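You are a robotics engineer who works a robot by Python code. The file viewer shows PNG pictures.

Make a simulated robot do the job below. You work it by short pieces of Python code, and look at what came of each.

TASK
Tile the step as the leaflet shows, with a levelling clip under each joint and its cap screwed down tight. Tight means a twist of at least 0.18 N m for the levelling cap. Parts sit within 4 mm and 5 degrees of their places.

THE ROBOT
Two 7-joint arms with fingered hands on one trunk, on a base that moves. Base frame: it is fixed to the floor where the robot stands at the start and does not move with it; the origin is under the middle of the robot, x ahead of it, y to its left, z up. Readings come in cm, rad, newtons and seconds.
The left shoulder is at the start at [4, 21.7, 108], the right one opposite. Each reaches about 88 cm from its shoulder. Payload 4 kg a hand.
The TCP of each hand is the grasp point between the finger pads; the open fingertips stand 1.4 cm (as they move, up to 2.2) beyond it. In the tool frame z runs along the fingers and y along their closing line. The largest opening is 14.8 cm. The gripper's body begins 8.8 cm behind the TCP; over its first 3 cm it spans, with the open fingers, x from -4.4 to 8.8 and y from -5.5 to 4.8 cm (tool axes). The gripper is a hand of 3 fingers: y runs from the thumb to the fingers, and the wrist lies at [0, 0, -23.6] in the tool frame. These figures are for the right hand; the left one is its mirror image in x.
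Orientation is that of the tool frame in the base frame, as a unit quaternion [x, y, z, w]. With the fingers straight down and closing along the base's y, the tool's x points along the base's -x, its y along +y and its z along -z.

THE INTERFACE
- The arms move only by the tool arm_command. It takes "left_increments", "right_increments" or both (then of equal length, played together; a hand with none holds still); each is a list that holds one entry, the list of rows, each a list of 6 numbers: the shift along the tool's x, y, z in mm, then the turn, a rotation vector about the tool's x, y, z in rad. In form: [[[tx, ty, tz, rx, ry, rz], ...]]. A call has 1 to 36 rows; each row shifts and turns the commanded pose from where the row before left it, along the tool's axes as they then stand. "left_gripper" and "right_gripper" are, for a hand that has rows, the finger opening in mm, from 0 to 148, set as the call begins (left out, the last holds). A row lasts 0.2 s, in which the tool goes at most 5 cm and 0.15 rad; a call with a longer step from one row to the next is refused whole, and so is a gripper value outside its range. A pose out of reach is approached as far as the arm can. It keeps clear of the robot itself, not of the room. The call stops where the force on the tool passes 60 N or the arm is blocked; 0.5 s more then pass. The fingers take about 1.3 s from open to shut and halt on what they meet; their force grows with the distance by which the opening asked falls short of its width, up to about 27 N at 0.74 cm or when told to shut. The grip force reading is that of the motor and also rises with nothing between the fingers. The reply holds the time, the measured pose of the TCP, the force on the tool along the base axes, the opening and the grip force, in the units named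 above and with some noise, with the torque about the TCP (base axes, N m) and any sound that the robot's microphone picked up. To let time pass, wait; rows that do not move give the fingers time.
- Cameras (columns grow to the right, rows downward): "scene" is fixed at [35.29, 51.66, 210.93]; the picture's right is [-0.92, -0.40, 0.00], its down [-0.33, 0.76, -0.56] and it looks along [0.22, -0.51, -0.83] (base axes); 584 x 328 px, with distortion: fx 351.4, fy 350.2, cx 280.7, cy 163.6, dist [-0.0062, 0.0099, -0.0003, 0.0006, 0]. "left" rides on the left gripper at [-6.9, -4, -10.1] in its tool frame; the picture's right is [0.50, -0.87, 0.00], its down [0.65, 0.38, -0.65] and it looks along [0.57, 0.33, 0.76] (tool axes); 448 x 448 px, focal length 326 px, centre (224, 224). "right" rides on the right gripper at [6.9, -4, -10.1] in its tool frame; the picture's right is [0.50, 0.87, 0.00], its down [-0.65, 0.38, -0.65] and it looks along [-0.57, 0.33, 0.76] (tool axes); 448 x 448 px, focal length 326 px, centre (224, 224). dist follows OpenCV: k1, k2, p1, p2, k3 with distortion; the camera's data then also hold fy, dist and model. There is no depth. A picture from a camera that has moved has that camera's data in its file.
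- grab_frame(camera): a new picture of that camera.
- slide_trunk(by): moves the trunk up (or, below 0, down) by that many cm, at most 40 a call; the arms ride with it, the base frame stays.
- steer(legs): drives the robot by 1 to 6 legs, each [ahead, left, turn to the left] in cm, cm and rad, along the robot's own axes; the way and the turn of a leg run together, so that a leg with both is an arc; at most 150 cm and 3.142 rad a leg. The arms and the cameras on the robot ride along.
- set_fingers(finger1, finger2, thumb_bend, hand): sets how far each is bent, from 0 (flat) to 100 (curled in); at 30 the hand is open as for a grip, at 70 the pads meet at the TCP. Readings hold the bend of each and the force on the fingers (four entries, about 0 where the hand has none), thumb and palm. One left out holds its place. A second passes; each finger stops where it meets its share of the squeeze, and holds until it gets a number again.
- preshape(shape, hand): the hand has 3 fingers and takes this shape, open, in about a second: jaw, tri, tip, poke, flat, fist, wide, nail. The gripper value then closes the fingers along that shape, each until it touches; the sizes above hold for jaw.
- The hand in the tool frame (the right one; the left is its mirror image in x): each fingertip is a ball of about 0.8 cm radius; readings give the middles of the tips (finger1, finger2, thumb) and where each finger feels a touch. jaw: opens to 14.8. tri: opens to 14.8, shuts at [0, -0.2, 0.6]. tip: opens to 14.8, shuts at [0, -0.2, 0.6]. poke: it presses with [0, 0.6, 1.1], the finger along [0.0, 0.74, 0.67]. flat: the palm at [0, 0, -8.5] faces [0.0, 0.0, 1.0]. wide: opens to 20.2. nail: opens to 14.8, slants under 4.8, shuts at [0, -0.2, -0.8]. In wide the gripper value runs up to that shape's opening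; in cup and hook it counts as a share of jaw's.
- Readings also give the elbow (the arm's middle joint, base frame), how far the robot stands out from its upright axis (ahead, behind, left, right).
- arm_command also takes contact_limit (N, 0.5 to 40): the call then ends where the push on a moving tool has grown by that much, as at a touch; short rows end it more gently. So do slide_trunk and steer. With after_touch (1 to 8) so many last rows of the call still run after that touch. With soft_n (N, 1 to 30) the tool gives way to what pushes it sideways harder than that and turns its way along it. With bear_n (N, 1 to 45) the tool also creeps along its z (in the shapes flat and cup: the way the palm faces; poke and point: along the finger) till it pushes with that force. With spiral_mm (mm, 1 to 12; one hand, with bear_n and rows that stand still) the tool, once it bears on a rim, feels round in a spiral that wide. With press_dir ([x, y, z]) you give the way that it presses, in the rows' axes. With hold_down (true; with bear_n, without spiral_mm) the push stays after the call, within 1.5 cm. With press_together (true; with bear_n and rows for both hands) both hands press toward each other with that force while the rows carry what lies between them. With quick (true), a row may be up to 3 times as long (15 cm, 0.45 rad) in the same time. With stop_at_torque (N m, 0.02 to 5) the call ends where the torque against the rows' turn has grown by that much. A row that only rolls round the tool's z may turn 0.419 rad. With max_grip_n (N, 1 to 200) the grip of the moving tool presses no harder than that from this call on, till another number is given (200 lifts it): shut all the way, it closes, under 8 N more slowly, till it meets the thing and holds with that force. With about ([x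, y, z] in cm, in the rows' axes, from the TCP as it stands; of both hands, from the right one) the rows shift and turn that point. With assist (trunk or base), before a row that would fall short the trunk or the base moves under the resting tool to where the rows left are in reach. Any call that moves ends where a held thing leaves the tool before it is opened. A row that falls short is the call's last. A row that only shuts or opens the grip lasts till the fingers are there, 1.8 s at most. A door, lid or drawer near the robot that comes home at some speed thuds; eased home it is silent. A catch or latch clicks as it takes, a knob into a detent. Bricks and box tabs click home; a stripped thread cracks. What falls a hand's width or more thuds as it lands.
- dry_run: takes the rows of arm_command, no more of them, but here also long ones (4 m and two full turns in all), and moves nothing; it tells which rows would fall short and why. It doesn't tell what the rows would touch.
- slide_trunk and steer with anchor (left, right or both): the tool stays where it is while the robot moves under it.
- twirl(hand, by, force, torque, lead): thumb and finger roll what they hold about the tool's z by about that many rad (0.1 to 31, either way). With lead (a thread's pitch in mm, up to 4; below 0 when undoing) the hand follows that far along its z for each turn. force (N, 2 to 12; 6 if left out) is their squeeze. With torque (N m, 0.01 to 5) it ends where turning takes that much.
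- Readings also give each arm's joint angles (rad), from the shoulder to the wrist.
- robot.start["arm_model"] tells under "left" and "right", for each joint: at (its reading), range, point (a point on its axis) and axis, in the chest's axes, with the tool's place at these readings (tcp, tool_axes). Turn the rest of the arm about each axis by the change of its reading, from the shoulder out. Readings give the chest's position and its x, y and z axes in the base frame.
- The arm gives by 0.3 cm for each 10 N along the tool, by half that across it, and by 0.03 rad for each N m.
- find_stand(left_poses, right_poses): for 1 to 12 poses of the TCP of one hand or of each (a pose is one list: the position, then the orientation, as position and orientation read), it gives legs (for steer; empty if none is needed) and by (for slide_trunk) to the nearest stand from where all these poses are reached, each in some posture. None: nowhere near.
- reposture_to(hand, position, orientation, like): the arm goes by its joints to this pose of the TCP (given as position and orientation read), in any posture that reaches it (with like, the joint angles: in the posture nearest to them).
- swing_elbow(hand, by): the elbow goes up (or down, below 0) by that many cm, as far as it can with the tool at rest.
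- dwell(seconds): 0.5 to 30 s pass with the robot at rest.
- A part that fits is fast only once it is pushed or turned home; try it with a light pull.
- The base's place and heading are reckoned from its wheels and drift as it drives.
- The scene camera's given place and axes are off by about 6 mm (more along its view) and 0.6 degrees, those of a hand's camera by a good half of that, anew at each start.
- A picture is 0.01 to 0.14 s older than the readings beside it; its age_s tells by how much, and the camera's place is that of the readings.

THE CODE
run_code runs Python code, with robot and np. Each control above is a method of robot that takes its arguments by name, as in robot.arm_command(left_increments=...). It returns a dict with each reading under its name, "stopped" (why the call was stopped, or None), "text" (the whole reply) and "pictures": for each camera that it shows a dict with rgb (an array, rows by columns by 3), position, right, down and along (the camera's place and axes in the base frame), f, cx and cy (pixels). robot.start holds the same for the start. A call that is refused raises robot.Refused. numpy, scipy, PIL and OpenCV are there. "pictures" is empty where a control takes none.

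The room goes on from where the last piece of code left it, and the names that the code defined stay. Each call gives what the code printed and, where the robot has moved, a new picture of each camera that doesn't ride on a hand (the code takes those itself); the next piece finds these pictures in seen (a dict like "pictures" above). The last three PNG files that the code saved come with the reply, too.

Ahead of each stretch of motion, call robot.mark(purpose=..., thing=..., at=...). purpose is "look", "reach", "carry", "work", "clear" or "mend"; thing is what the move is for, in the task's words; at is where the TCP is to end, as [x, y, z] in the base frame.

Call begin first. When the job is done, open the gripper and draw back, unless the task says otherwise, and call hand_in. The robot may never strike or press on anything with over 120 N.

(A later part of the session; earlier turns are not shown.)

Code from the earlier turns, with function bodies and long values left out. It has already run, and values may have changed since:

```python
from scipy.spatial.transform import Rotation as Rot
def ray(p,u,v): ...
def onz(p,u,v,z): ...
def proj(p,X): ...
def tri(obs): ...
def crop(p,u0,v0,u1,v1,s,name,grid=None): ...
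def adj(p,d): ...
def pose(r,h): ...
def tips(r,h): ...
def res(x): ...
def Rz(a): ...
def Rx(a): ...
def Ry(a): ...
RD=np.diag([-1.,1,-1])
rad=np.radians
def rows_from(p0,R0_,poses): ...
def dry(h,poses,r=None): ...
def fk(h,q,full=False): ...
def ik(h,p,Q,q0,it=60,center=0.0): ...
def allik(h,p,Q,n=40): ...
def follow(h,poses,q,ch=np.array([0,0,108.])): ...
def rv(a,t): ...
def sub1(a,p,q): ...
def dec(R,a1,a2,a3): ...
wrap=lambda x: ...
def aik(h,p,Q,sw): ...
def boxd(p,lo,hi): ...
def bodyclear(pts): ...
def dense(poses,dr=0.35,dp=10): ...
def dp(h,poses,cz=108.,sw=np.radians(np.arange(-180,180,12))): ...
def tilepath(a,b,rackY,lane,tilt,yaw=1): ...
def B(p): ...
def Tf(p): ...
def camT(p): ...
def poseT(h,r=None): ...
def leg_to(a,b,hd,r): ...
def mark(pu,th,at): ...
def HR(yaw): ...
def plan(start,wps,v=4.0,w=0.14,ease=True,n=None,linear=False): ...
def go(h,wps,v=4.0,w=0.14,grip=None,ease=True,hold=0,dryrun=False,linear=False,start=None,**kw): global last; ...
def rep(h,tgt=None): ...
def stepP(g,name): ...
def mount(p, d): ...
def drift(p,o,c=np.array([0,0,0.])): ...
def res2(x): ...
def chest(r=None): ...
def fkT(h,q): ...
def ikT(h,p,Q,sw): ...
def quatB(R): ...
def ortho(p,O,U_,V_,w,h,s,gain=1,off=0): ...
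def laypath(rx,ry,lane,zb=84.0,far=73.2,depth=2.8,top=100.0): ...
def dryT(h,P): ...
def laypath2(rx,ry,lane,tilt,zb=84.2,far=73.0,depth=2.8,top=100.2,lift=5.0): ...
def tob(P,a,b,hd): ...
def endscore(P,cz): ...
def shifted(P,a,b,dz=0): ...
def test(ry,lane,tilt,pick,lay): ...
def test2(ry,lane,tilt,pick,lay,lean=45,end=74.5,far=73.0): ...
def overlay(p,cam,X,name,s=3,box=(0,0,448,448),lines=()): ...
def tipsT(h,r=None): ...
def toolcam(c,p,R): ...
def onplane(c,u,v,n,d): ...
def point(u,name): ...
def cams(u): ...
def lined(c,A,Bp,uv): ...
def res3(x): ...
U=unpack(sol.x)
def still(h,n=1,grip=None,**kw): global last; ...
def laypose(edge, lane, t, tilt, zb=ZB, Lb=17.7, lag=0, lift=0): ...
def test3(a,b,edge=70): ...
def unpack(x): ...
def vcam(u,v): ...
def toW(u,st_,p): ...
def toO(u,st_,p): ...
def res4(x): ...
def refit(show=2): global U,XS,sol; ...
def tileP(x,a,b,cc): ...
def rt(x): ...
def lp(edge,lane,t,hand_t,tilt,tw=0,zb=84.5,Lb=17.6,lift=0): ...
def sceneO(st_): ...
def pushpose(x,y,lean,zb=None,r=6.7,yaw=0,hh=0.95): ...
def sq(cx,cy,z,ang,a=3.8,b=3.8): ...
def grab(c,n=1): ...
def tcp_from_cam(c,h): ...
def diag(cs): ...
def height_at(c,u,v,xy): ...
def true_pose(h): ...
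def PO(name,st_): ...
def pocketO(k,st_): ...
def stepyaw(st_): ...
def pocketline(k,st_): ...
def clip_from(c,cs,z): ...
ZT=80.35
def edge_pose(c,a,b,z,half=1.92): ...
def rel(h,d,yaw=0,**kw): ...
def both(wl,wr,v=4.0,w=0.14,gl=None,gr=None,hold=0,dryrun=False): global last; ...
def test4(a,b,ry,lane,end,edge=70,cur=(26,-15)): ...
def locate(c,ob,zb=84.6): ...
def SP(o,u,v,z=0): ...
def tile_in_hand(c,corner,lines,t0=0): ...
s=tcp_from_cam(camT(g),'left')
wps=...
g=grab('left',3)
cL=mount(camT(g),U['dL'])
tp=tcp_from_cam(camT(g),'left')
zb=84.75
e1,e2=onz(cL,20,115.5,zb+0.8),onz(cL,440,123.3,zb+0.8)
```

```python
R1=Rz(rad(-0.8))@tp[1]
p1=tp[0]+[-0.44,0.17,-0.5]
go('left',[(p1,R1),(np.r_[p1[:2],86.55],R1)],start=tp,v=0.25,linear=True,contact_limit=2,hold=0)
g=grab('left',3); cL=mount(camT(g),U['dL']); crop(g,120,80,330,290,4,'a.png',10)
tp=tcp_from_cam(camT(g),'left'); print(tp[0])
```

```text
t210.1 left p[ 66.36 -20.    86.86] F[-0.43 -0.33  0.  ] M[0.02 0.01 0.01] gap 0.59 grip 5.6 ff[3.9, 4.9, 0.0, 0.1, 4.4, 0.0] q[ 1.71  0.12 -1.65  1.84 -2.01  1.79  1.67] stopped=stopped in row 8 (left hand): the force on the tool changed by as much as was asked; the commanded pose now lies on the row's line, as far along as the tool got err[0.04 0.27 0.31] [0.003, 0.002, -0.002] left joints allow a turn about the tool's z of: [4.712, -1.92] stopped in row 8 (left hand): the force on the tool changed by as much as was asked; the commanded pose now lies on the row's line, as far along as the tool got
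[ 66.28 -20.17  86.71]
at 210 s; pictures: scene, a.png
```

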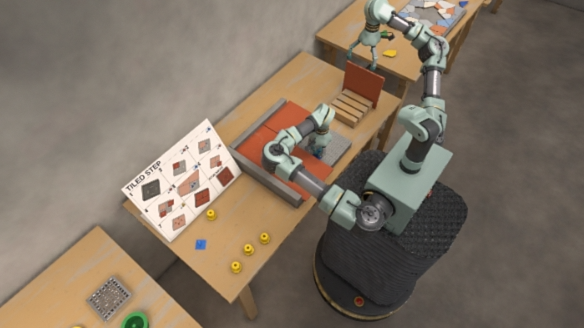

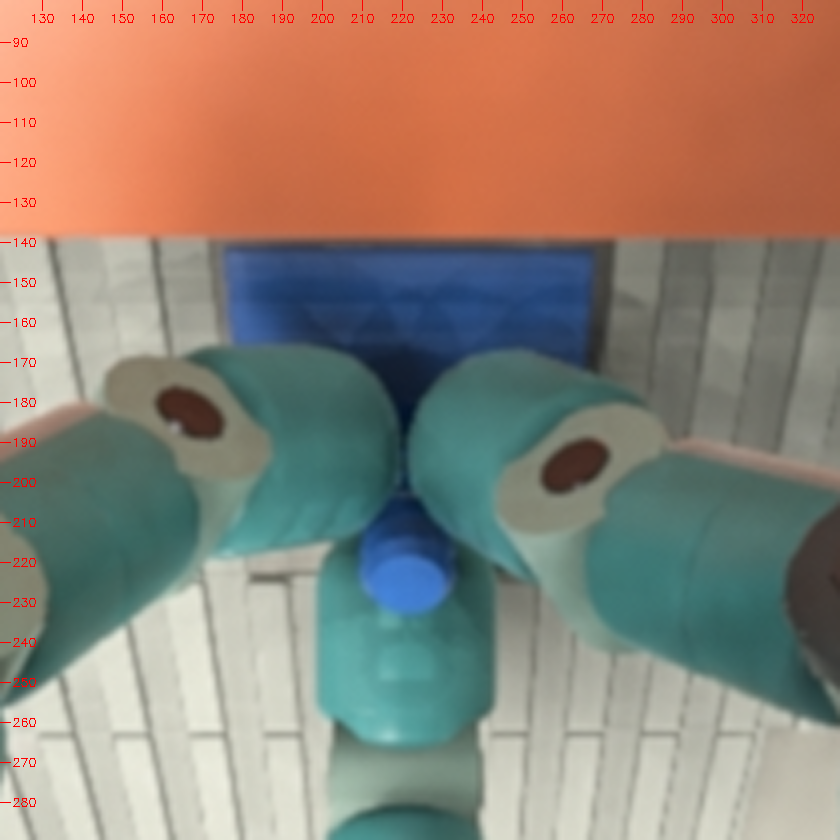

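```python
mark('work','third levelling clip',[66.35,-17.85,86.8])
go('left',[(tp[0]+[0.03,2.65,0],tp[1])],start=tp,v=0.25,bear_n=1.5,contact_limit=4)
g=grab('left',3); cL=mount(camT(g),U['dL']); crop(g,120,80,330,290,4,'a.png',10)
tp=tcp_from_cam(camT(g),'left'); print(tp[0])
```

```text
t212.8 left p[ 66.29 -17.52  86.81] F[-0.46 -3.14  1.7 ] M[-0.05 -0.01  0.02] gap 0.74 grip 4.8 ff[3.3, 6.0, 0.1, 0.0, 3.4, 0.0] q[ 1.71  0.19 -1.65  1.9  -2.01  1.78  1.66] stopped=None err[-0.02 -0.01  0.1 ] [-0.001, -0.002, -0.002] left joints allow a turn about the tool's z of: [4.712, -1.92]
[ 66.26 -17.44  86.65]
at 213 s; pictures: scene, a.png
```

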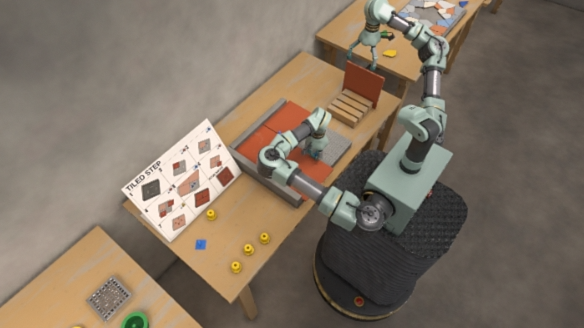

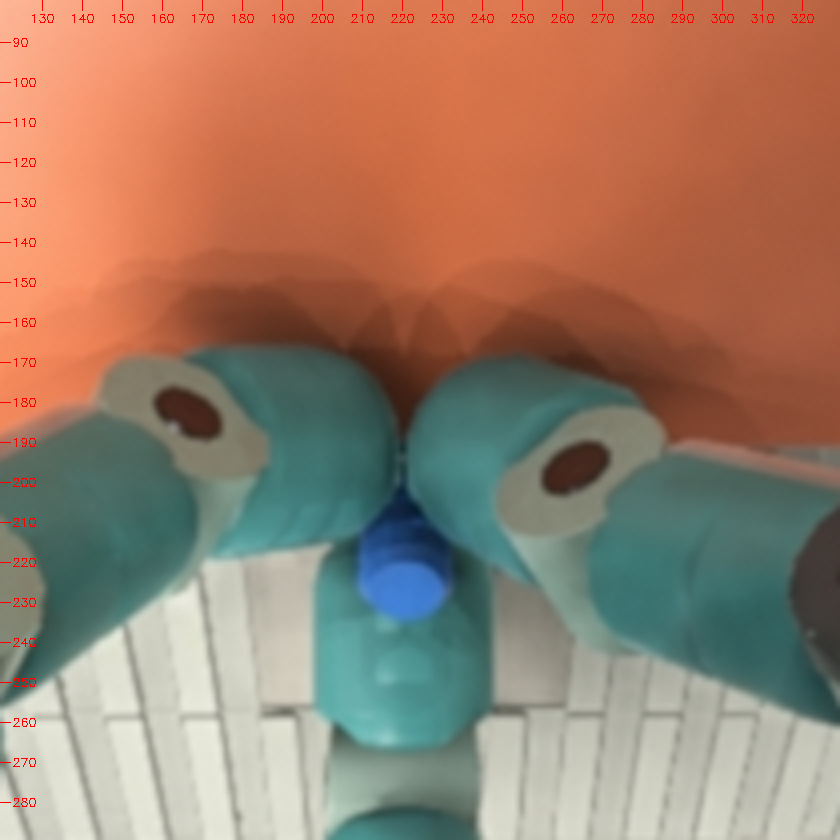

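```python
mark('clear','third levelling clip',[66.3,-17.5,91.5])
still('left',2,32)
go('left',[(tp[0]+[0,0,4.8],tp[1])],start=tp,v=2.0)
g=grab('left',3); cL=mount(camT(g),U['dL']); crop(g,0,0,448,448,2,'l.png',20); crop(g,150,80,290,220,6,'a.png',10)
tp=tcp_from_cam(camT(g),'left'); print(tp[0])
cS=sceneO(2)
bl,br=onz(cS,170,241,80.5),onz(cS,242,172,80.5); print(bl,br)
print(onplane(cS,122,188,np.array([0,1,0]),bl[1]),onplane(cS,208,119,np.array([0,1,0]),br[1]))
```

```text
t214.2 left p[ 66.36 -17.39  86.83] F[-0.56 -0.58  0.4 ] M[-0.    0.01 -0.04] gap 3.2 grip 0.0 ff[0.3, 0.1, 0.1, 0.1, 0.1, 0.0] q[ 1.71  0.19 -1.65  1.9  -2.01  1.78  1.66] stopped=None left joints allow a turn about the tool's z of: [4.712, -1.92]
[[-2.02, 1.25, 0.57], [2.1, 1.19, 0.61], [0.01, -2.42, 0.59]] [61.0, 61.0, 61.0]
t215.5 left p[ 66.46 -17.36  91.51] F[-0.17 -0.15 -0.8 ] M[ 0.01 -0.02 -0.02] gap 3.26 grip 0.1 ff[0.0, 0.0, 0.0, 0.1, 0.1, 0.0] q[ 1.8   0.2  -1.6   1.88 -1.94  1.84  1.61] stopped=None err[0.2  0.08 0.06] [0.001, -0.002, -0.0] left joints allow a turn about the tool's z of: [4.538, -1.92]
[ 66.39 -17.5   91.63]
[87.7  48.38 80.5 ] [87.8   6.96 80.5 ]
[102.46  48.38 105.92] [102.82   6.96 105.08]
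at 215 s; pictures: scene, l.png, a.png
```

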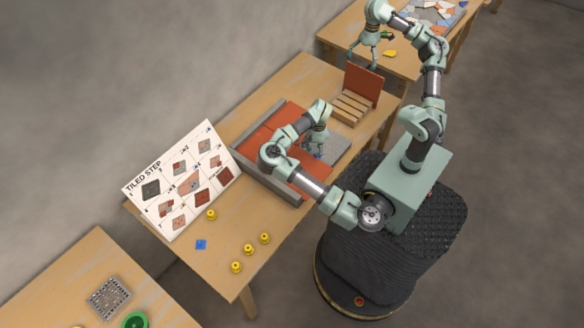

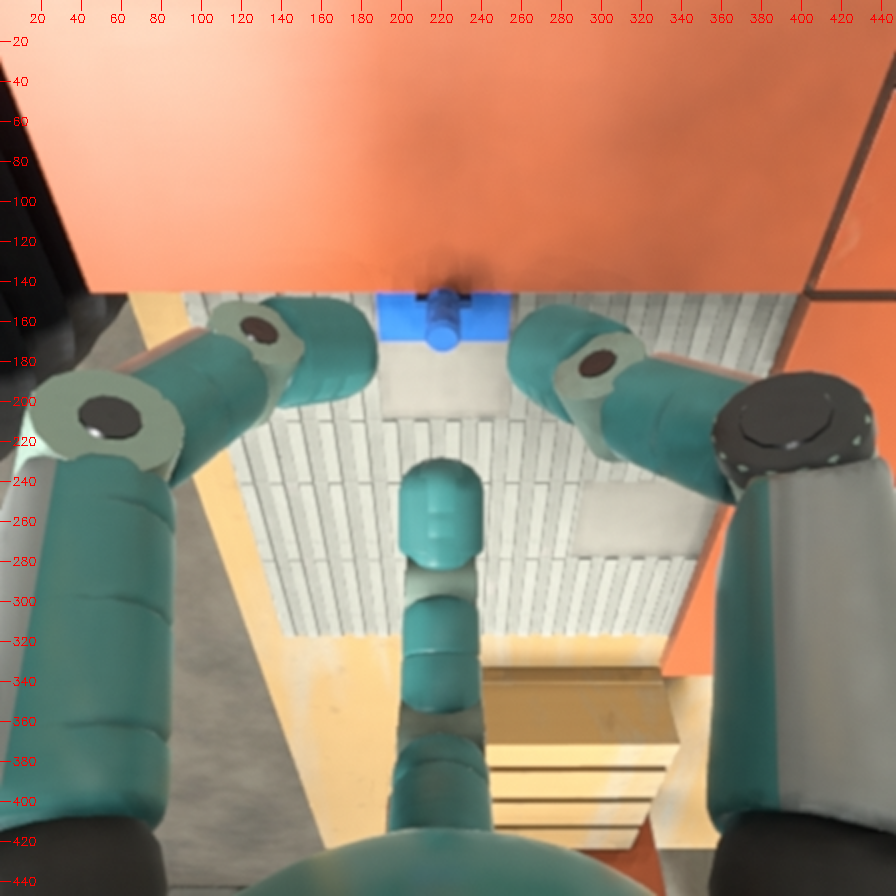

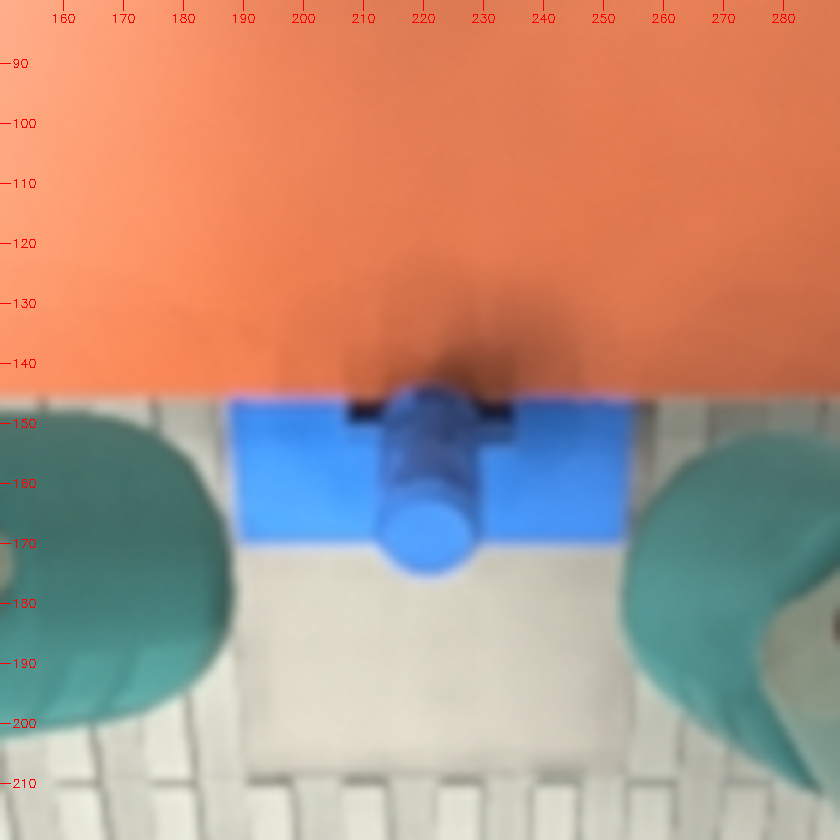

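```python
print('tile edge',onz(cL,221,145.7,85.55),'foot edge',onz(cL,189.3,170,84.65),onz(cL,254,170,84.65),'stem',onz(cL,221,169,87.65))
print('tile3 corners',onz(cL,44.5,145.7,85.55),onz(cL,402,145,85.55), 'far-right corner',onz(cL,405,150,85.55),onz(cL,331,336,85.55))
print('R pocket',onz(cL,290.5,241,84.75),onz(cL,284.5,277.5,84.75),onz(cL,348,278,84.75),onz(cL,345,241,84.75))
mark('reach','fourth levelling clip',[78.9,41.5,82.7])
wps=[(np.array([70,0,94.]),HR(104)),(np.array([76.5,32,92.5]),HR(73)),(np.array([78.85,41.4,87.0]),HR(65))]
go('left',wps,start=tp,dryrun=True)
go('left',wps,start=tp,v=4.0)
g=grab('left',3); cL=mount(camT(g),U['dL']); crop(g,120,40,330,250,4,'l.png',10)
tp=tcp_from_cam(camT(g),'left'); print(tp[0])
```

```text
tile edge [ 66.35 -17.84  85.55] foot edge [ 64.35 -19.94  84.65] [ 68.38 -19.97  84.65] stem [ 66.35 -18.08  87.65]
tile3 corners [ 56.49 -17.78  85.55] [ 76.49 -17.87  85.55] far-right corner [ 76.77 -18.18  85.55] [ 76.67 -37.81  85.55]
R pocket [ 71.41 -25.99  84.75] [ 71.45 -30.13  84.75] [ 76.7  -30.24  84.75] [ 75.46 -26.02  84.75]
17 every row is in reach
left fingertips at the last pose, as now bent (base frame): [[87.6, 20.8, 86.2], [84.8, 17.6, 86.2], [88.9, 16.9, 86.2]]
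t220.2 left p[78.74 41.56 86.87] F[ 0.08 -1.02  0.7 ] M[-0.   -0.02 -0.03] gap 3.26 grip 0.1 ff[0.0, 0.1, 0.0, 0.1, 0.0, 0.0] q[ 1.87  1.04 -2.04  1.02 -1.87  1.77 -1.05] stopped=None err[-0.11  0.16 -0.13] [-0.007, 0.002, 0.002] left joints allow a turn about the tool's z of: [1.92, -4.189]
[78.66 41.39 86.77]
at 220 s; pictures: scene, l.png
```

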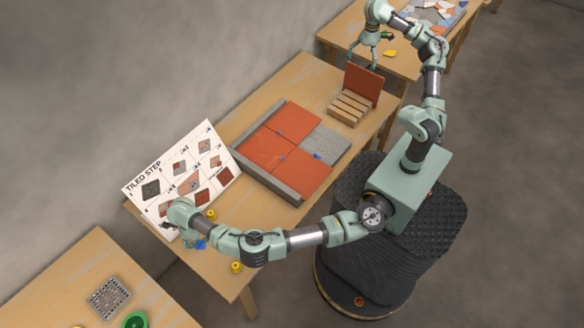

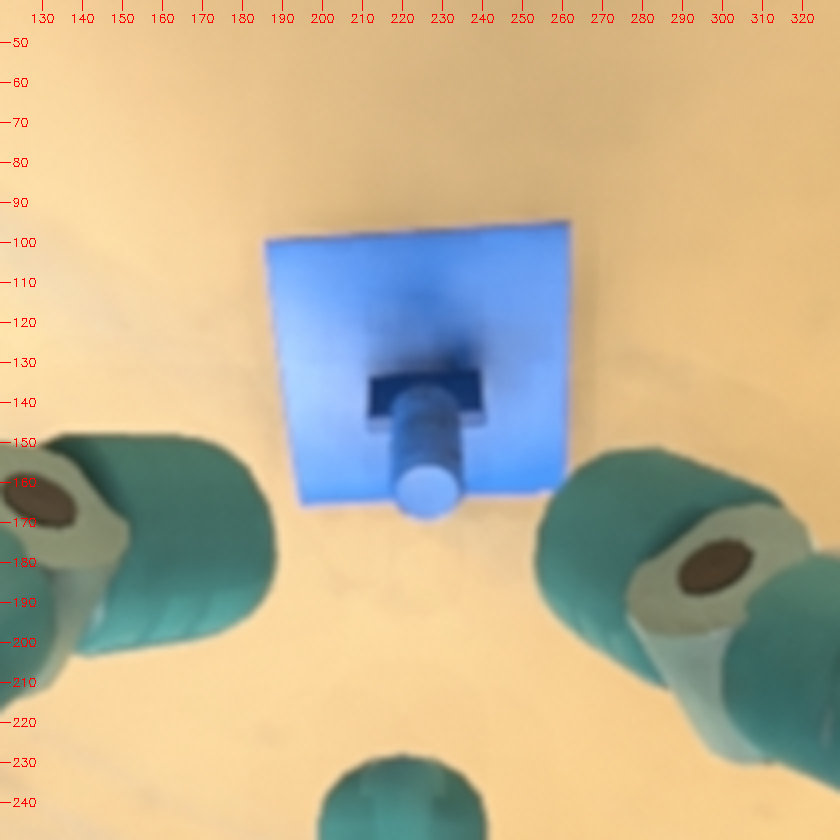

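```python
cs=[(185.7,99.3),(262.3,94.7),(261,162.3),(194.5,165.7)]
cc,an,ln=clip_from(cL,cs,ZT+0.2); print(cc,an,ln)
print('stem',onz(cL,226.3,162.2,ZT+3.2), 'tcp',tp[0], np.degrees(Rot.from_matrix(tp[1]@RD.T).as_rotvec()))
```

```text
[79.07 41.37 80.55] -51.30093404912988 [3.91 3.91 3.92 3.9 ]
stem [78.99 41.33 83.55] tcp [78.66 41.39 86.77] [-0.18  0.1  65.05]
at 220 s; pictures: none, as the robot has not moved
```

```python
go('left',[(np.array([78.97,41.31,84.8]),HR(68.7)),(np.array([78.97,41.31,82.72]),HR(68.7))],start=tp,v=1.5)
still('left',7,0,max_grip_n=5)
g=grab('left',3); cL=mount(camT(g),U['dL']); crop(g,120,100,330,310,4,'l.png',10)
tp=tcp_from_cam(camT(g),'left'); print(tp[0])
```

```text
t221.5 left p[79.04 41.38 82.81] F[ 0.11  0.34 -0.6 ] M[-0.03 -0.02 -0.06] gap 3.26 grip 0.1 ff[0.0, 0.0, 0.0, 0.0, 0.0, 0.0] q[ 1.76  1.04 -2.01  1.01 -1.85  1.67 -0.94] stopped=None err[0.07 0.07 0.09] [-0.001, 0.001, 0.003] left joints allow a turn about the tool's z of: [1.92, -4.014]
t224.0 left p[79.03 41.38 82.81] F[-0.97  0.14 -0.1 ] M[0.01 0.   0.01] gap 0.63 grip 5.1 ff[4.6, 4.7, 0.0, 0.0, 4.1, 0.0] q[ 1.76  1.04 -2.01  1.01 -1.85  1.67 -0.94] stopped=None left joints allow a turn about the tool's z of: [1.92, -4.014]
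[[-0.77, 0.48, 0.62], [1.03, 0.61, 0.55], [-0.03, -1.01, 0.48]] [69.0, 68.0, 68.0]
[79.02 41.26 82.65]
at 224 s; pictures: scene, l.png
```

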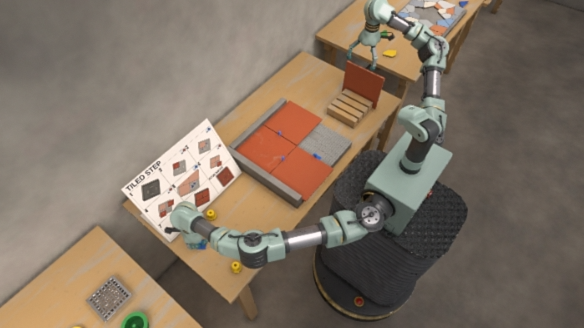

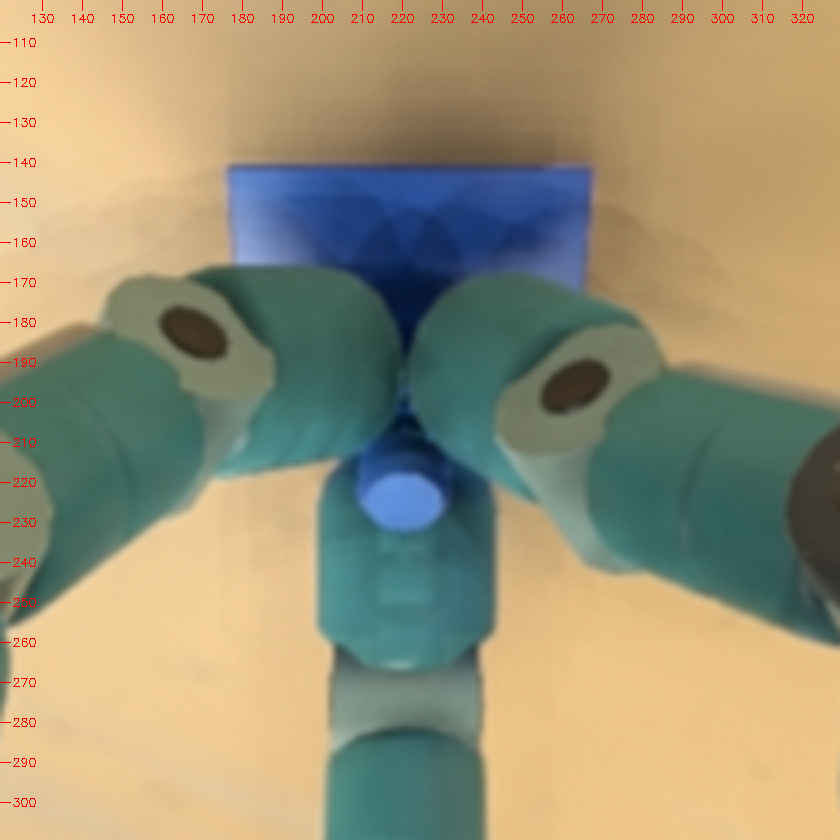

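```python
mark('carry','fourth levelling clip',[76.55,-28.1,86.8])
wps=[(tp[0]+[0,0,4],tp[1]),(np.array([77.5,31,92.]),HR(63)),(np.array([75,-5,92.8]),HR(43)),(np.array([74.1,-25,90.8]),HR(31)),(np.array([74.05,-28.1,88.1]),HR(29.7))]
go('left',wps,start=tp,dryrun=True)
go('left',wps,start=tp,v=3.7)
g=grab('left',3); cL=mount(camT(g),U['dL']); crop(g,0,0,448,448,2,'l.png',20); crop(g,120,40,330,250,4,'a.png',10)
tp=tcp_from_cam(camT(g),'left'); print(tp)
```

```text
21 every row is in reach
left fingertips at the last pose, as now bent (base frame): [[64.3, -46.4, 87.6], [62.4, -46.7, 87.6], [63.9, -48.0, 87.7]]
t229.0 left p[ 74.04 -27.99  88.22] F[ 0.01 -0.41  0.2 ] M[-0.05 -0.02  0.01] gap 0.48 grip 5.1 ff[4.1, 4.6, 0.0, 0.1, 3.7, 0.0] q[ 1.79 -0.14 -1.77  1.28 -1.81  1.71 -0.2 ] stopped=None err[-0.01  0.11  0.12] [0.004, 0.006, -0.004] left joints allow a turn about the tool's z of: [2.793, -3.316]
(array([ 74.  , -28.08,  87.94]), array([[-0.87, -0.49, -0.  ],
       [-0.49,  0.87,  0.  ],
       [ 0.  ,  0.  , -1.  ]]))
at 229 s; pictures: scene, l.png, a.png
```

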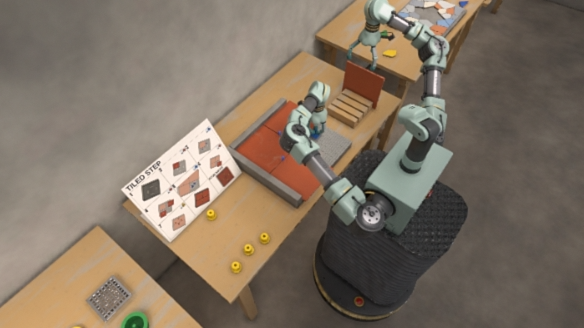

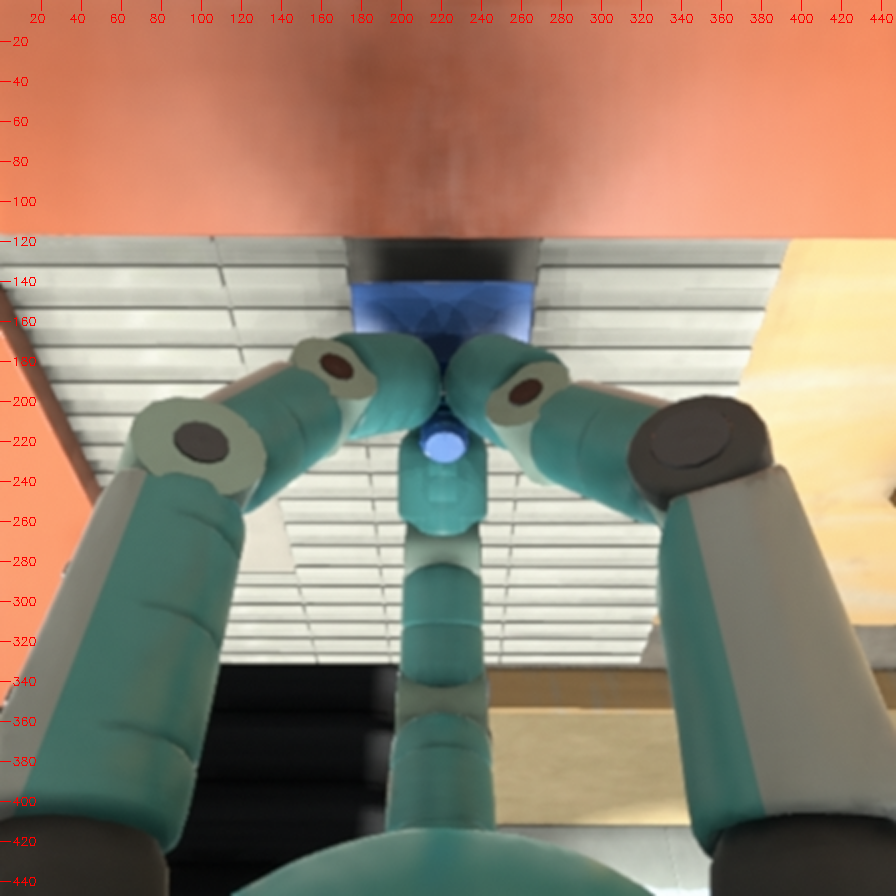

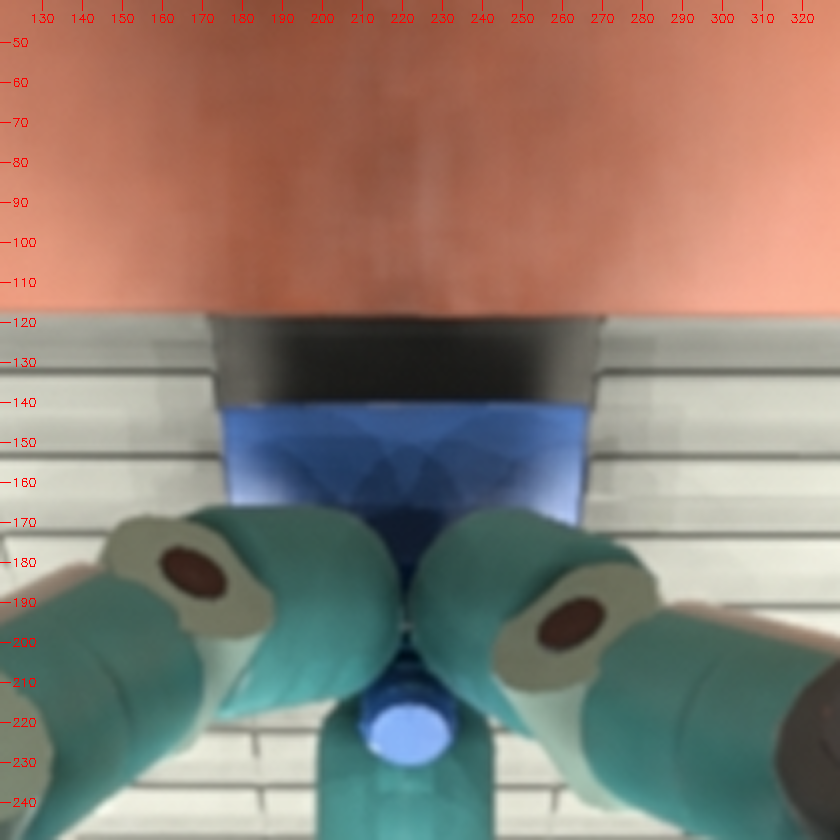

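```python
print(onz(cL,172,119,84.75),onz(cL,270,119.5,84.75),onz(cL,10,116.7,85.55),onz(cL,440,119,85.55))
print('clip',edge_pose(cL,(174.8,141),(266.6,140.4),tp[0][2]-(82.68-80.55)))
p1=tp[0]+[0.15,-0.02,-0.5]
go('left',[(p1,tp[1]),(np.r_[p1[:2],86.5],tp[1])],start=tp,v=0.25,linear=True,contact_limit=2,hold=0)
g=grab('left',3); cL=mount(camT(g),U['dL']); crop(g,120,80,330,290,4,'a.png',10)
tp=tcp_from_cam(camT(g),'left'); print(tp[0])
```

```text
[ 76.39 -25.92  84.75] [ 76.37 -30.2   84.75] [ 76.83 -19.43  85.55] [ 76.73 -37.09  85.55]
clip (np.float64(3.8779569806832157), np.float64(-89.61363890246902), array([ 73.97, -28.06,  85.81]))
t231.2 left p[ 74.34 -28.09  87.02] F[-0.25  0.14  1.  ] M[ 0.01  0.01 -0.04] gap 0.59 grip 5.4 ff[4.3, 5.2, 0.1, 0.0, 4.3, 0.0] q[ 1.76 -0.14 -1.78  1.27 -1.82  1.68 -0.19] stopped=stopped in row 7 (left hand): the force on the tool changed by as much as was asked; the commanded pose now lies on the row's line, as far along as the tool got err[0.19 0.01 0.52] [-0.002, 0.001, -0.0] left joints allow a turn about the tool's z of: [2.793, -3.316] stopped in row 7 (left hand): the force on the tool changed by as much as was asked; the commanded pose now lies on the row's line, as far along as the tool got
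[ 74.23 -28.19  86.9 ]
at 231 s; pictures: scene, a.png
```

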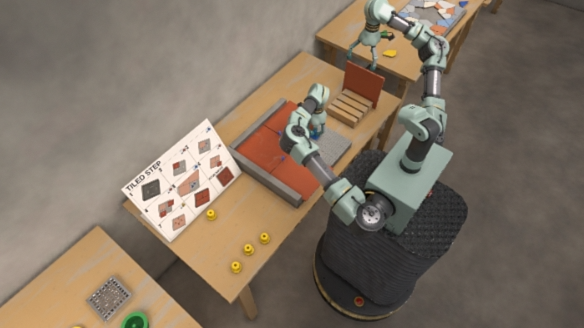

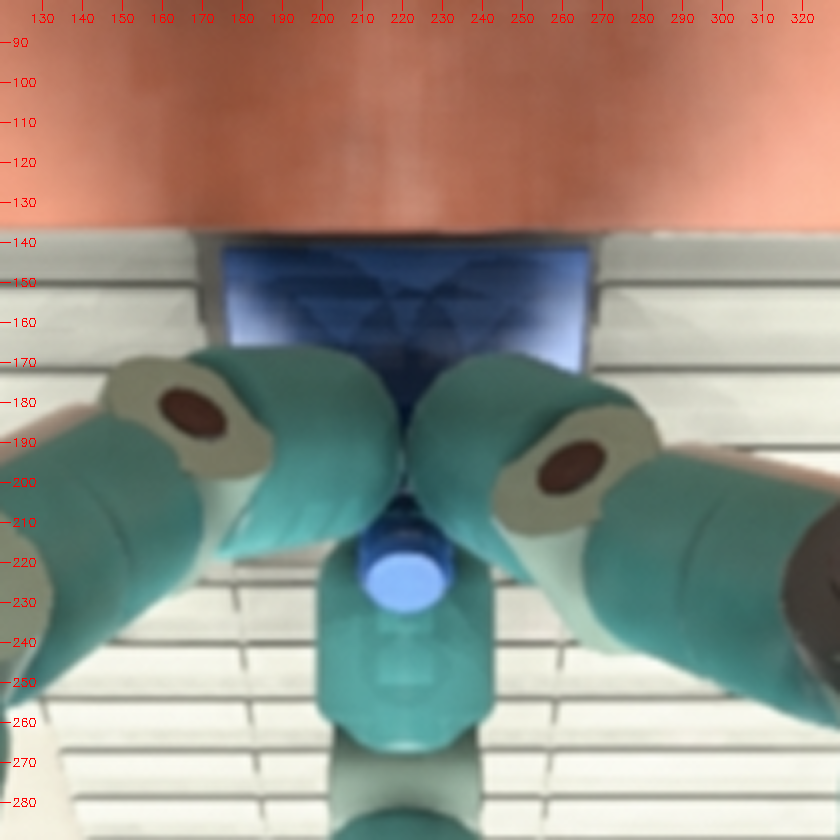

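```python
mark('work','fourth levelling clip',[76.6,-28.1,86.8])
go('left',[(tp[0]+[2.72,0.06,0],tp[1])],start=tp,v=0.25,bear_n=1.5,contact_limit=4)
g=grab('left',3); cL=mount(camT(g),U['dL']); crop(g,120,80,330,290,4,'a.png',10)
tp=tcp_from_cam(camT(g),'left'); print(tp[0])
```

```text
t234.3 left p[ 76.91 -28.03  87.  ] F[-2.2   0.42  1.1 ] M[-0.01  0.01 -0.02] gap 0.58 grip 4.6 ff[3.6, 5.3, 0.0, 0.0, 3.1, 0.0] q[ 1.76 -0.17 -1.8   1.14 -1.8   1.7  -0.3 ] stopped=None err[-0.04  0.11  0.1 ] [0.0, 0.001, 0.001] left joints allow a turn about the tool's z of: [2.618, -3.665]
[ 76.81 -27.98  86.99]
at 234 s; pictures: scene, a.png
```

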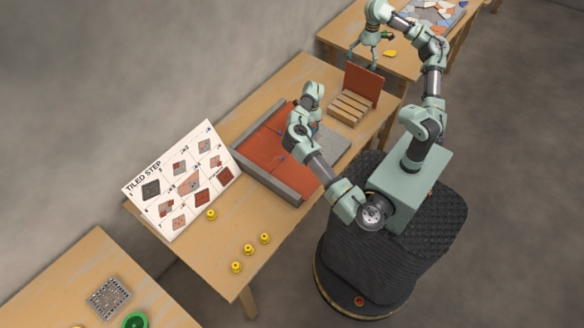

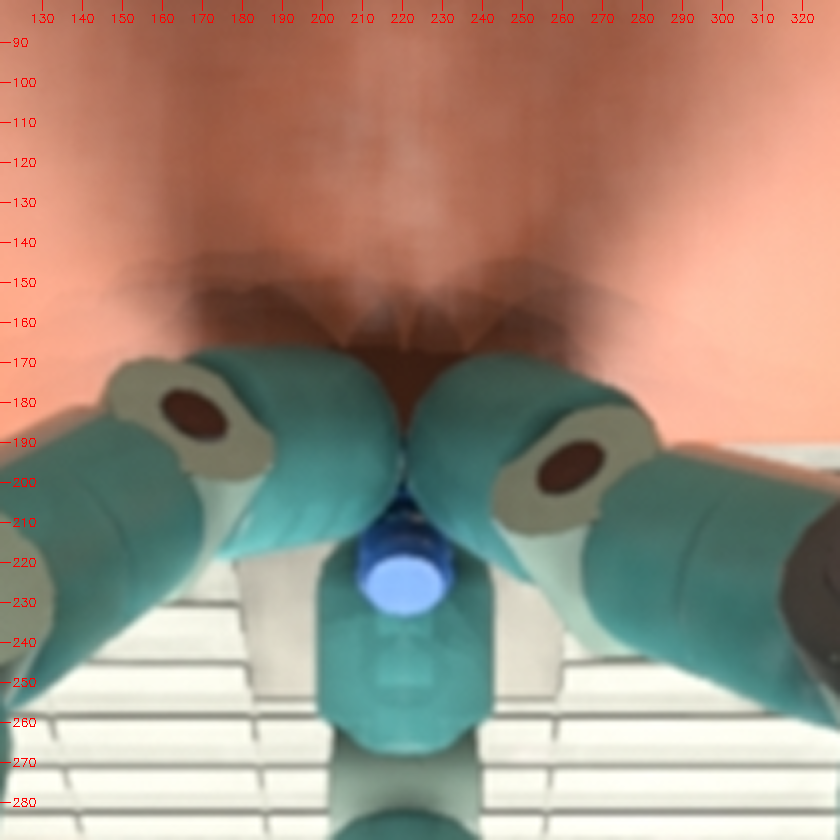

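```python
mark('clear','fourth levelling clip',[76.7,-28,91.8])
still('left',2,32)
go('left',[(tp[0]+[-0.1,0,4.8],tp[1])],start=tp,v=2.0)
g=grab('left',3); cL=mount(camT(g),U['dL']); crop(g,0,0,448,448,2,'l.png',20); crop(g,150,80,290,220,6,'a.png',10)
tp=tcp_from_cam(camT(g),'left'); print(tp[0])
g2=grab('right',3); cR=mount(camT(g2),U['dR']); crop(g2,120,0,340,250,4,'r.png',10)
```

```text
t236.3 left p[ 76.89 -28.05  86.92] F[-0.01  1.14 -0.6 ] M[ 0.02 -0.01  0.  ] gap 3.13 grip 0.0 ff[0.0, 0.0, 0.0, 0.0, 0.1, 0.1] q[ 1.76 -0.16 -1.8   1.14 -1.8   1.7  -0.31] stopped=None left joints allow a turn about the tool's z of: [2.618, -3.665]
[[-2.05, 1.12, 0.6], [2.01, 1.12, 0.63], [0.06, -2.37, 0.59]] [62.0, 62.0, 62.0]
t237.5 left p[ 76.9  -28.06  91.67] F[-0.38  0.62 -0.1 ] M[-0.   -0.02 -0.02] gap 3.13 grip 0.1 ff[0.1, 0.0, 0.0, 0.0, 0.0, 0.0] q[ 1.84 -0.17 -1.78  1.11 -1.76  1.77 -0.36] stopped=None err[ 0.19 -0.08 -0.12] [-0.002, -0.001, -0.0] left joints allow a turn about the tool's z of: [2.618, -3.491]
[ 76.83 -28.05  91.6 ]
at 237 s; pictures: scene, l.png, a.png, r.png
```

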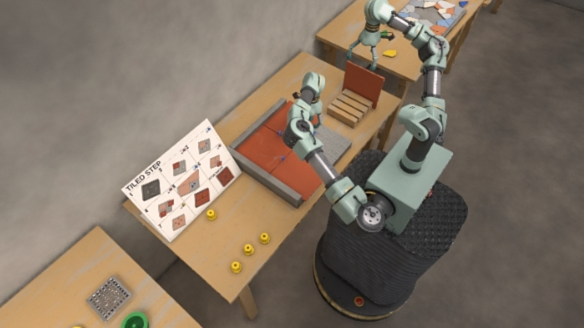

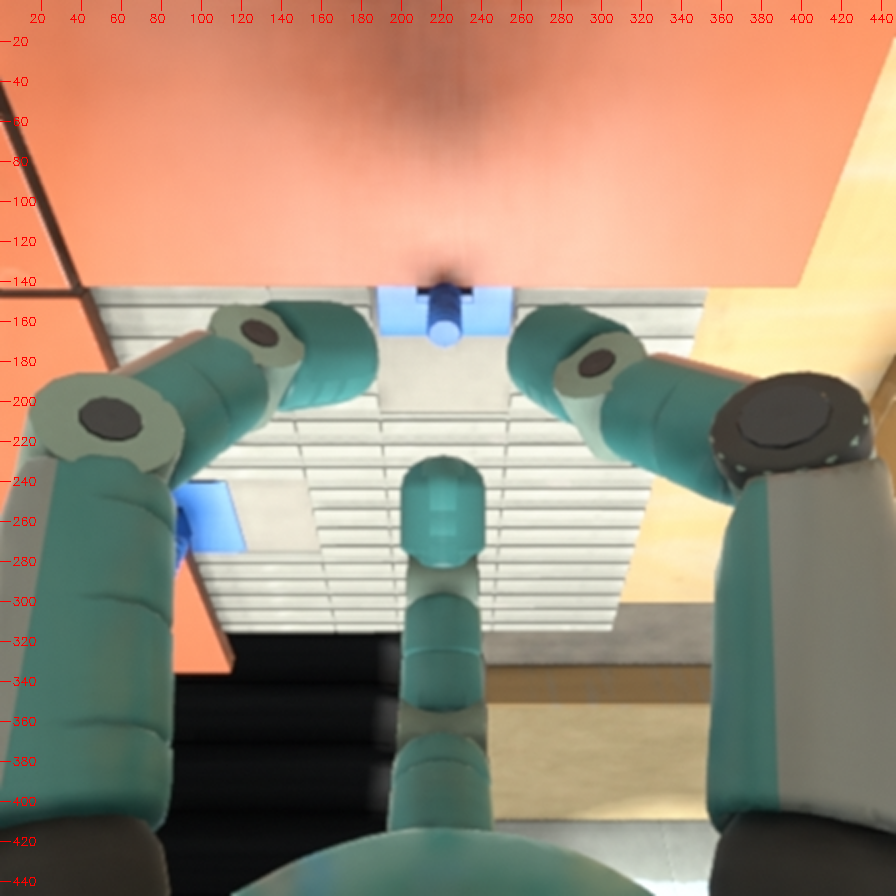

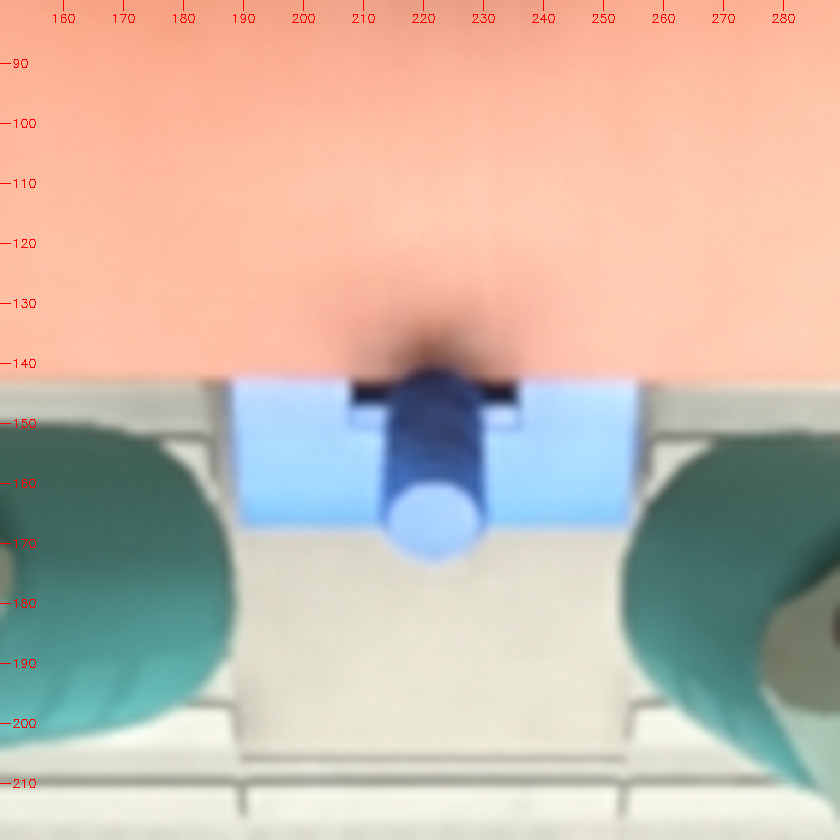

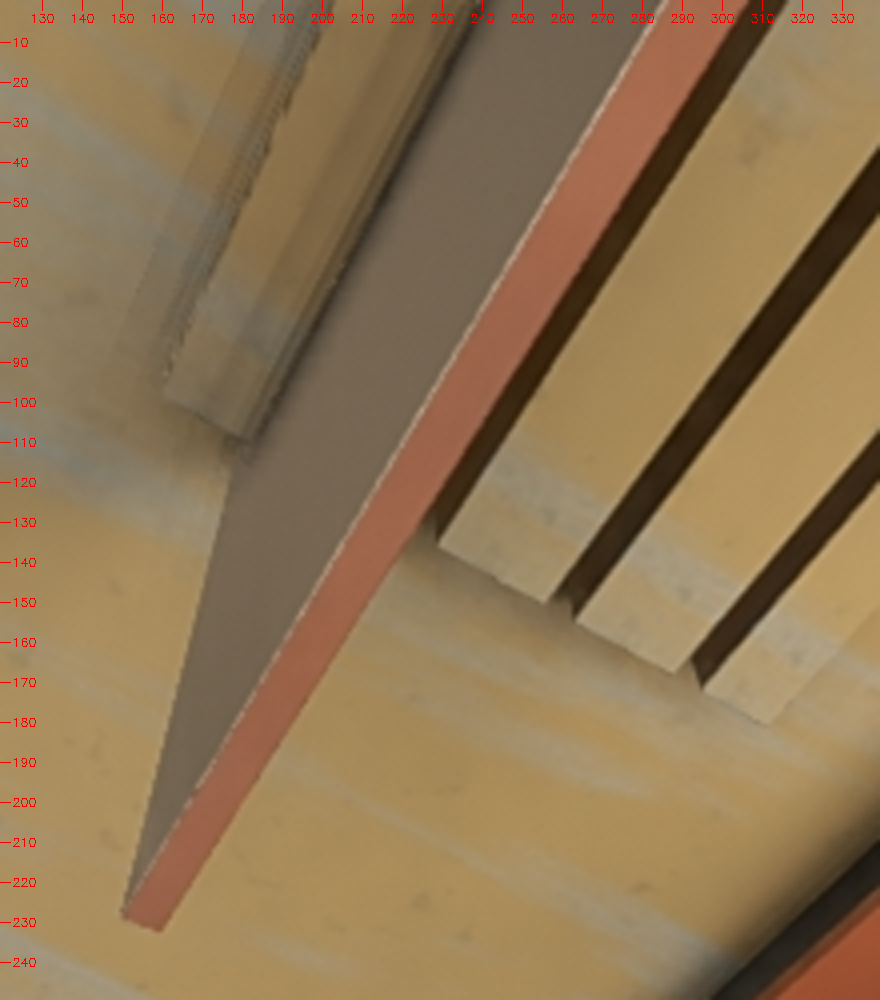

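```python
print('tile edge',onz(cL,221,142.8,85.55),'foot edge',onz(cL,189.5,167.4,84.65),onz(cL,254.3,167.4,84.65),'stem',onz(cL,221.7,166.3,87.65))
print('corners',onz(cL,43,142.6,85.55),onz(cL,399,143,85.55),'t3 corner',onz(cL,41,148,85.55))
for z in (100.5,100.7,100.9):
    print(z,[onz(cR,*uv,z) for uv in [(150,228.5),(159.5,232.5),(286.5,0),(305.5,0)]])
print('side edge',[onplane(cR,*uv,np.array([1,0,0]),81.7) for uv in [(150,228.5),(177.5,118)]])
print(true_pose('right'))
```

```text
tile edge [ 76.63 -28.02  85.55] foot edge [ 74.51 -26.06  84.65] [ 74.51 -30.07  84.65] stem [ 76.39 -28.06  87.65]
corners [ 76.64 -18.16  85.55] [ 76.61 -37.93  85.55] t3 corner [ 76.31 -17.92  85.55]
100.5 [array([ 81.65, -62.98, 100.5 ]), array([ 81.67, -62.24, 100.5 ]), array([ 65.85, -63.  , 100.5 ]), array([ 65.42, -62.28, 100.5 ])]
100.7 [array([ 81.46, -63.02, 100.7 ]), array([ 81.48, -62.29, 100.7 ]), array([ 65.84, -63.04, 100.7 ]), array([ 65.42, -62.33, 100.7 ])]
100.9 [array([ 81.27, -63.06, 100.9 ]), array([ 81.29, -62.34, 100.9 ]), array([ 65.84, -63.08, 100.9 ]), array([ 65.42, -62.38, 100.9 ])]
side edge [array([ 81.7 , -62.97, 100.44]), array([ 81.7 , -62.89,  81.7 ])]
(array([ 72.76, -62.22, 107.52]), array([[-1.  , -0.01,  0.01],
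       [-0.01,  1.  ,  0.01],
       [-0.01,  0.01, -1.  ]]))
at 237 s; pictures: none, as the robot has not moved
```

```python
wl=[(np.array([73,-14,97.]),HR(75)),(np.array([64.5,16,99.]),HR(175)),(np.array([61.0,24,99.]),HR(215))]
wr=[(np.array([71.47,-62.19,103.0]),HR(0))]
both(wl,wr,dryrun=True)
for b in (-12,-15,-18): test4(-0.5,b,-62.2,-28.1,55.6)
```

```text
25 every row is in reach
left fingertips at the last pose, as now bent (base frame): [[63.8, 4.7, 98.5], [67.6, 6.1, 98.5], [64.6, 8.8, 98.5]]
right fingertips at the last pose, as now bent (base frame): [[47.1, -74.4, 102.5], [58.5, -77.6, 102.6], [50.0, -85.8, 102.6]]
-0.5 -12 29 right hand would fall short: row 14, 15, 16, 17, 18, 19, 20, 21, 22, 23, 24, 25, 26, 27, 28, 29 (row 14: the arm would meet the other arm; short by 3.0 cm and 0.14 rad; t
-0.5 -15 29 right hand would fall short: row 13, 14, 15, 16, 17, 18, 19, 20, 21, 22, 23, 24, 25, 26, 27, 28, 29 (row 13: the arm would meet the other arm; short by 0.6 cm and 0.035 r
-0.5 -18 29 right hand would fall short: row 14, 15, 16, 17, 18, 19, 20, 21, 22, 23, 24, 25, 26, 27, 28, 29 (row 14: the arm would meet the other arm; short by 2.9 cm and 0.14 rad; a
at 237 s; pictures: scene
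```

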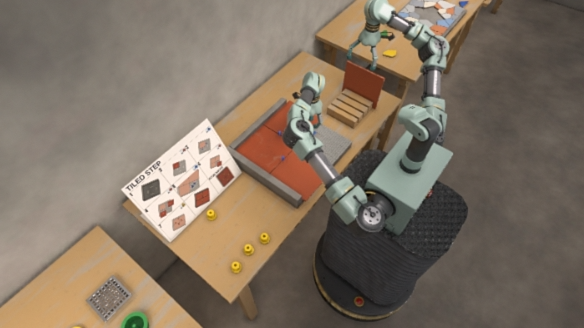

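```python
mark('reach','last tile',[71.47,-62.19,99.05])
both(wl,wr,gl=52,gr=36)
for b in (-12,-15,-18): test4(-0.5,b,-62.2,-28.1,55.6)
g=grab('left',3); cL=mount(camT(g),U['dL']); crop(g,0,0,448,448,2,'l.png',20)
g2=grab('right',3); cR=mount(camT(g2),U['dR']); crop(g2,0,0,448,448,2,'r.png',20)
print(true_pose('right'),tipsT('right'))
```

```text
t243.4 left p[61.19 24.22 99.02] F[ 0.95 -0.04 -0.6 ] M[0.02 0.01 0.01] gap 5.15 grip 0.0 ff[0.0, 0.1, 0.1, 0.0, 0.1, 0.0] q[ 2.15  1.34 -1.73  2.11 -2.11  2.34  2.12] stopped=None err[0.19 0.22 0.02] [-0.001, -0.007, -0.005] left joints allow a turn about the tool's z of: [5.236, -0.873] right joints allow a turn about the tool's z of: [3.665, -2.967]
t243.4 right p[ 71.56 -62.15 103.06] F[0.48 0.14 0.  ] M[-0.01  0.02  0.02] gap 3.7 grip 0.0 ff[0.1, 0.0, 0.0, 0.0, 0.0, 0.1] q[ 2.21  1.14 -1.89  1.5   2.69 -2.35 -0.35] stopped=None err[0.09 0.04 0.06] [0.0, -0.002, 0.007] left joints allow a turn about the tool's z of: [5.236, -0.873] right joints allow a turn about the tool's z of: [3.665, -2.967]
-0.5 -12 29 every row is in reach
-0.5 -15 29 every row is in reach
-0.5 -18 29 every row is in reach
(array([ 71.45, -62.18, 103.12]), array([[-1.  , -0.01,  0.  ],
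       [-0.01,  1.  , -0.  ],
       [-0.  , -0.  , -1.  ]])) [[ 69.35 -60.87 102.5 ]
 [ 73.75 -60.79 102.48]
 [ 71.54 -64.76 102.46]]
at 243 s; pictures: scene, l.png, r.png
```

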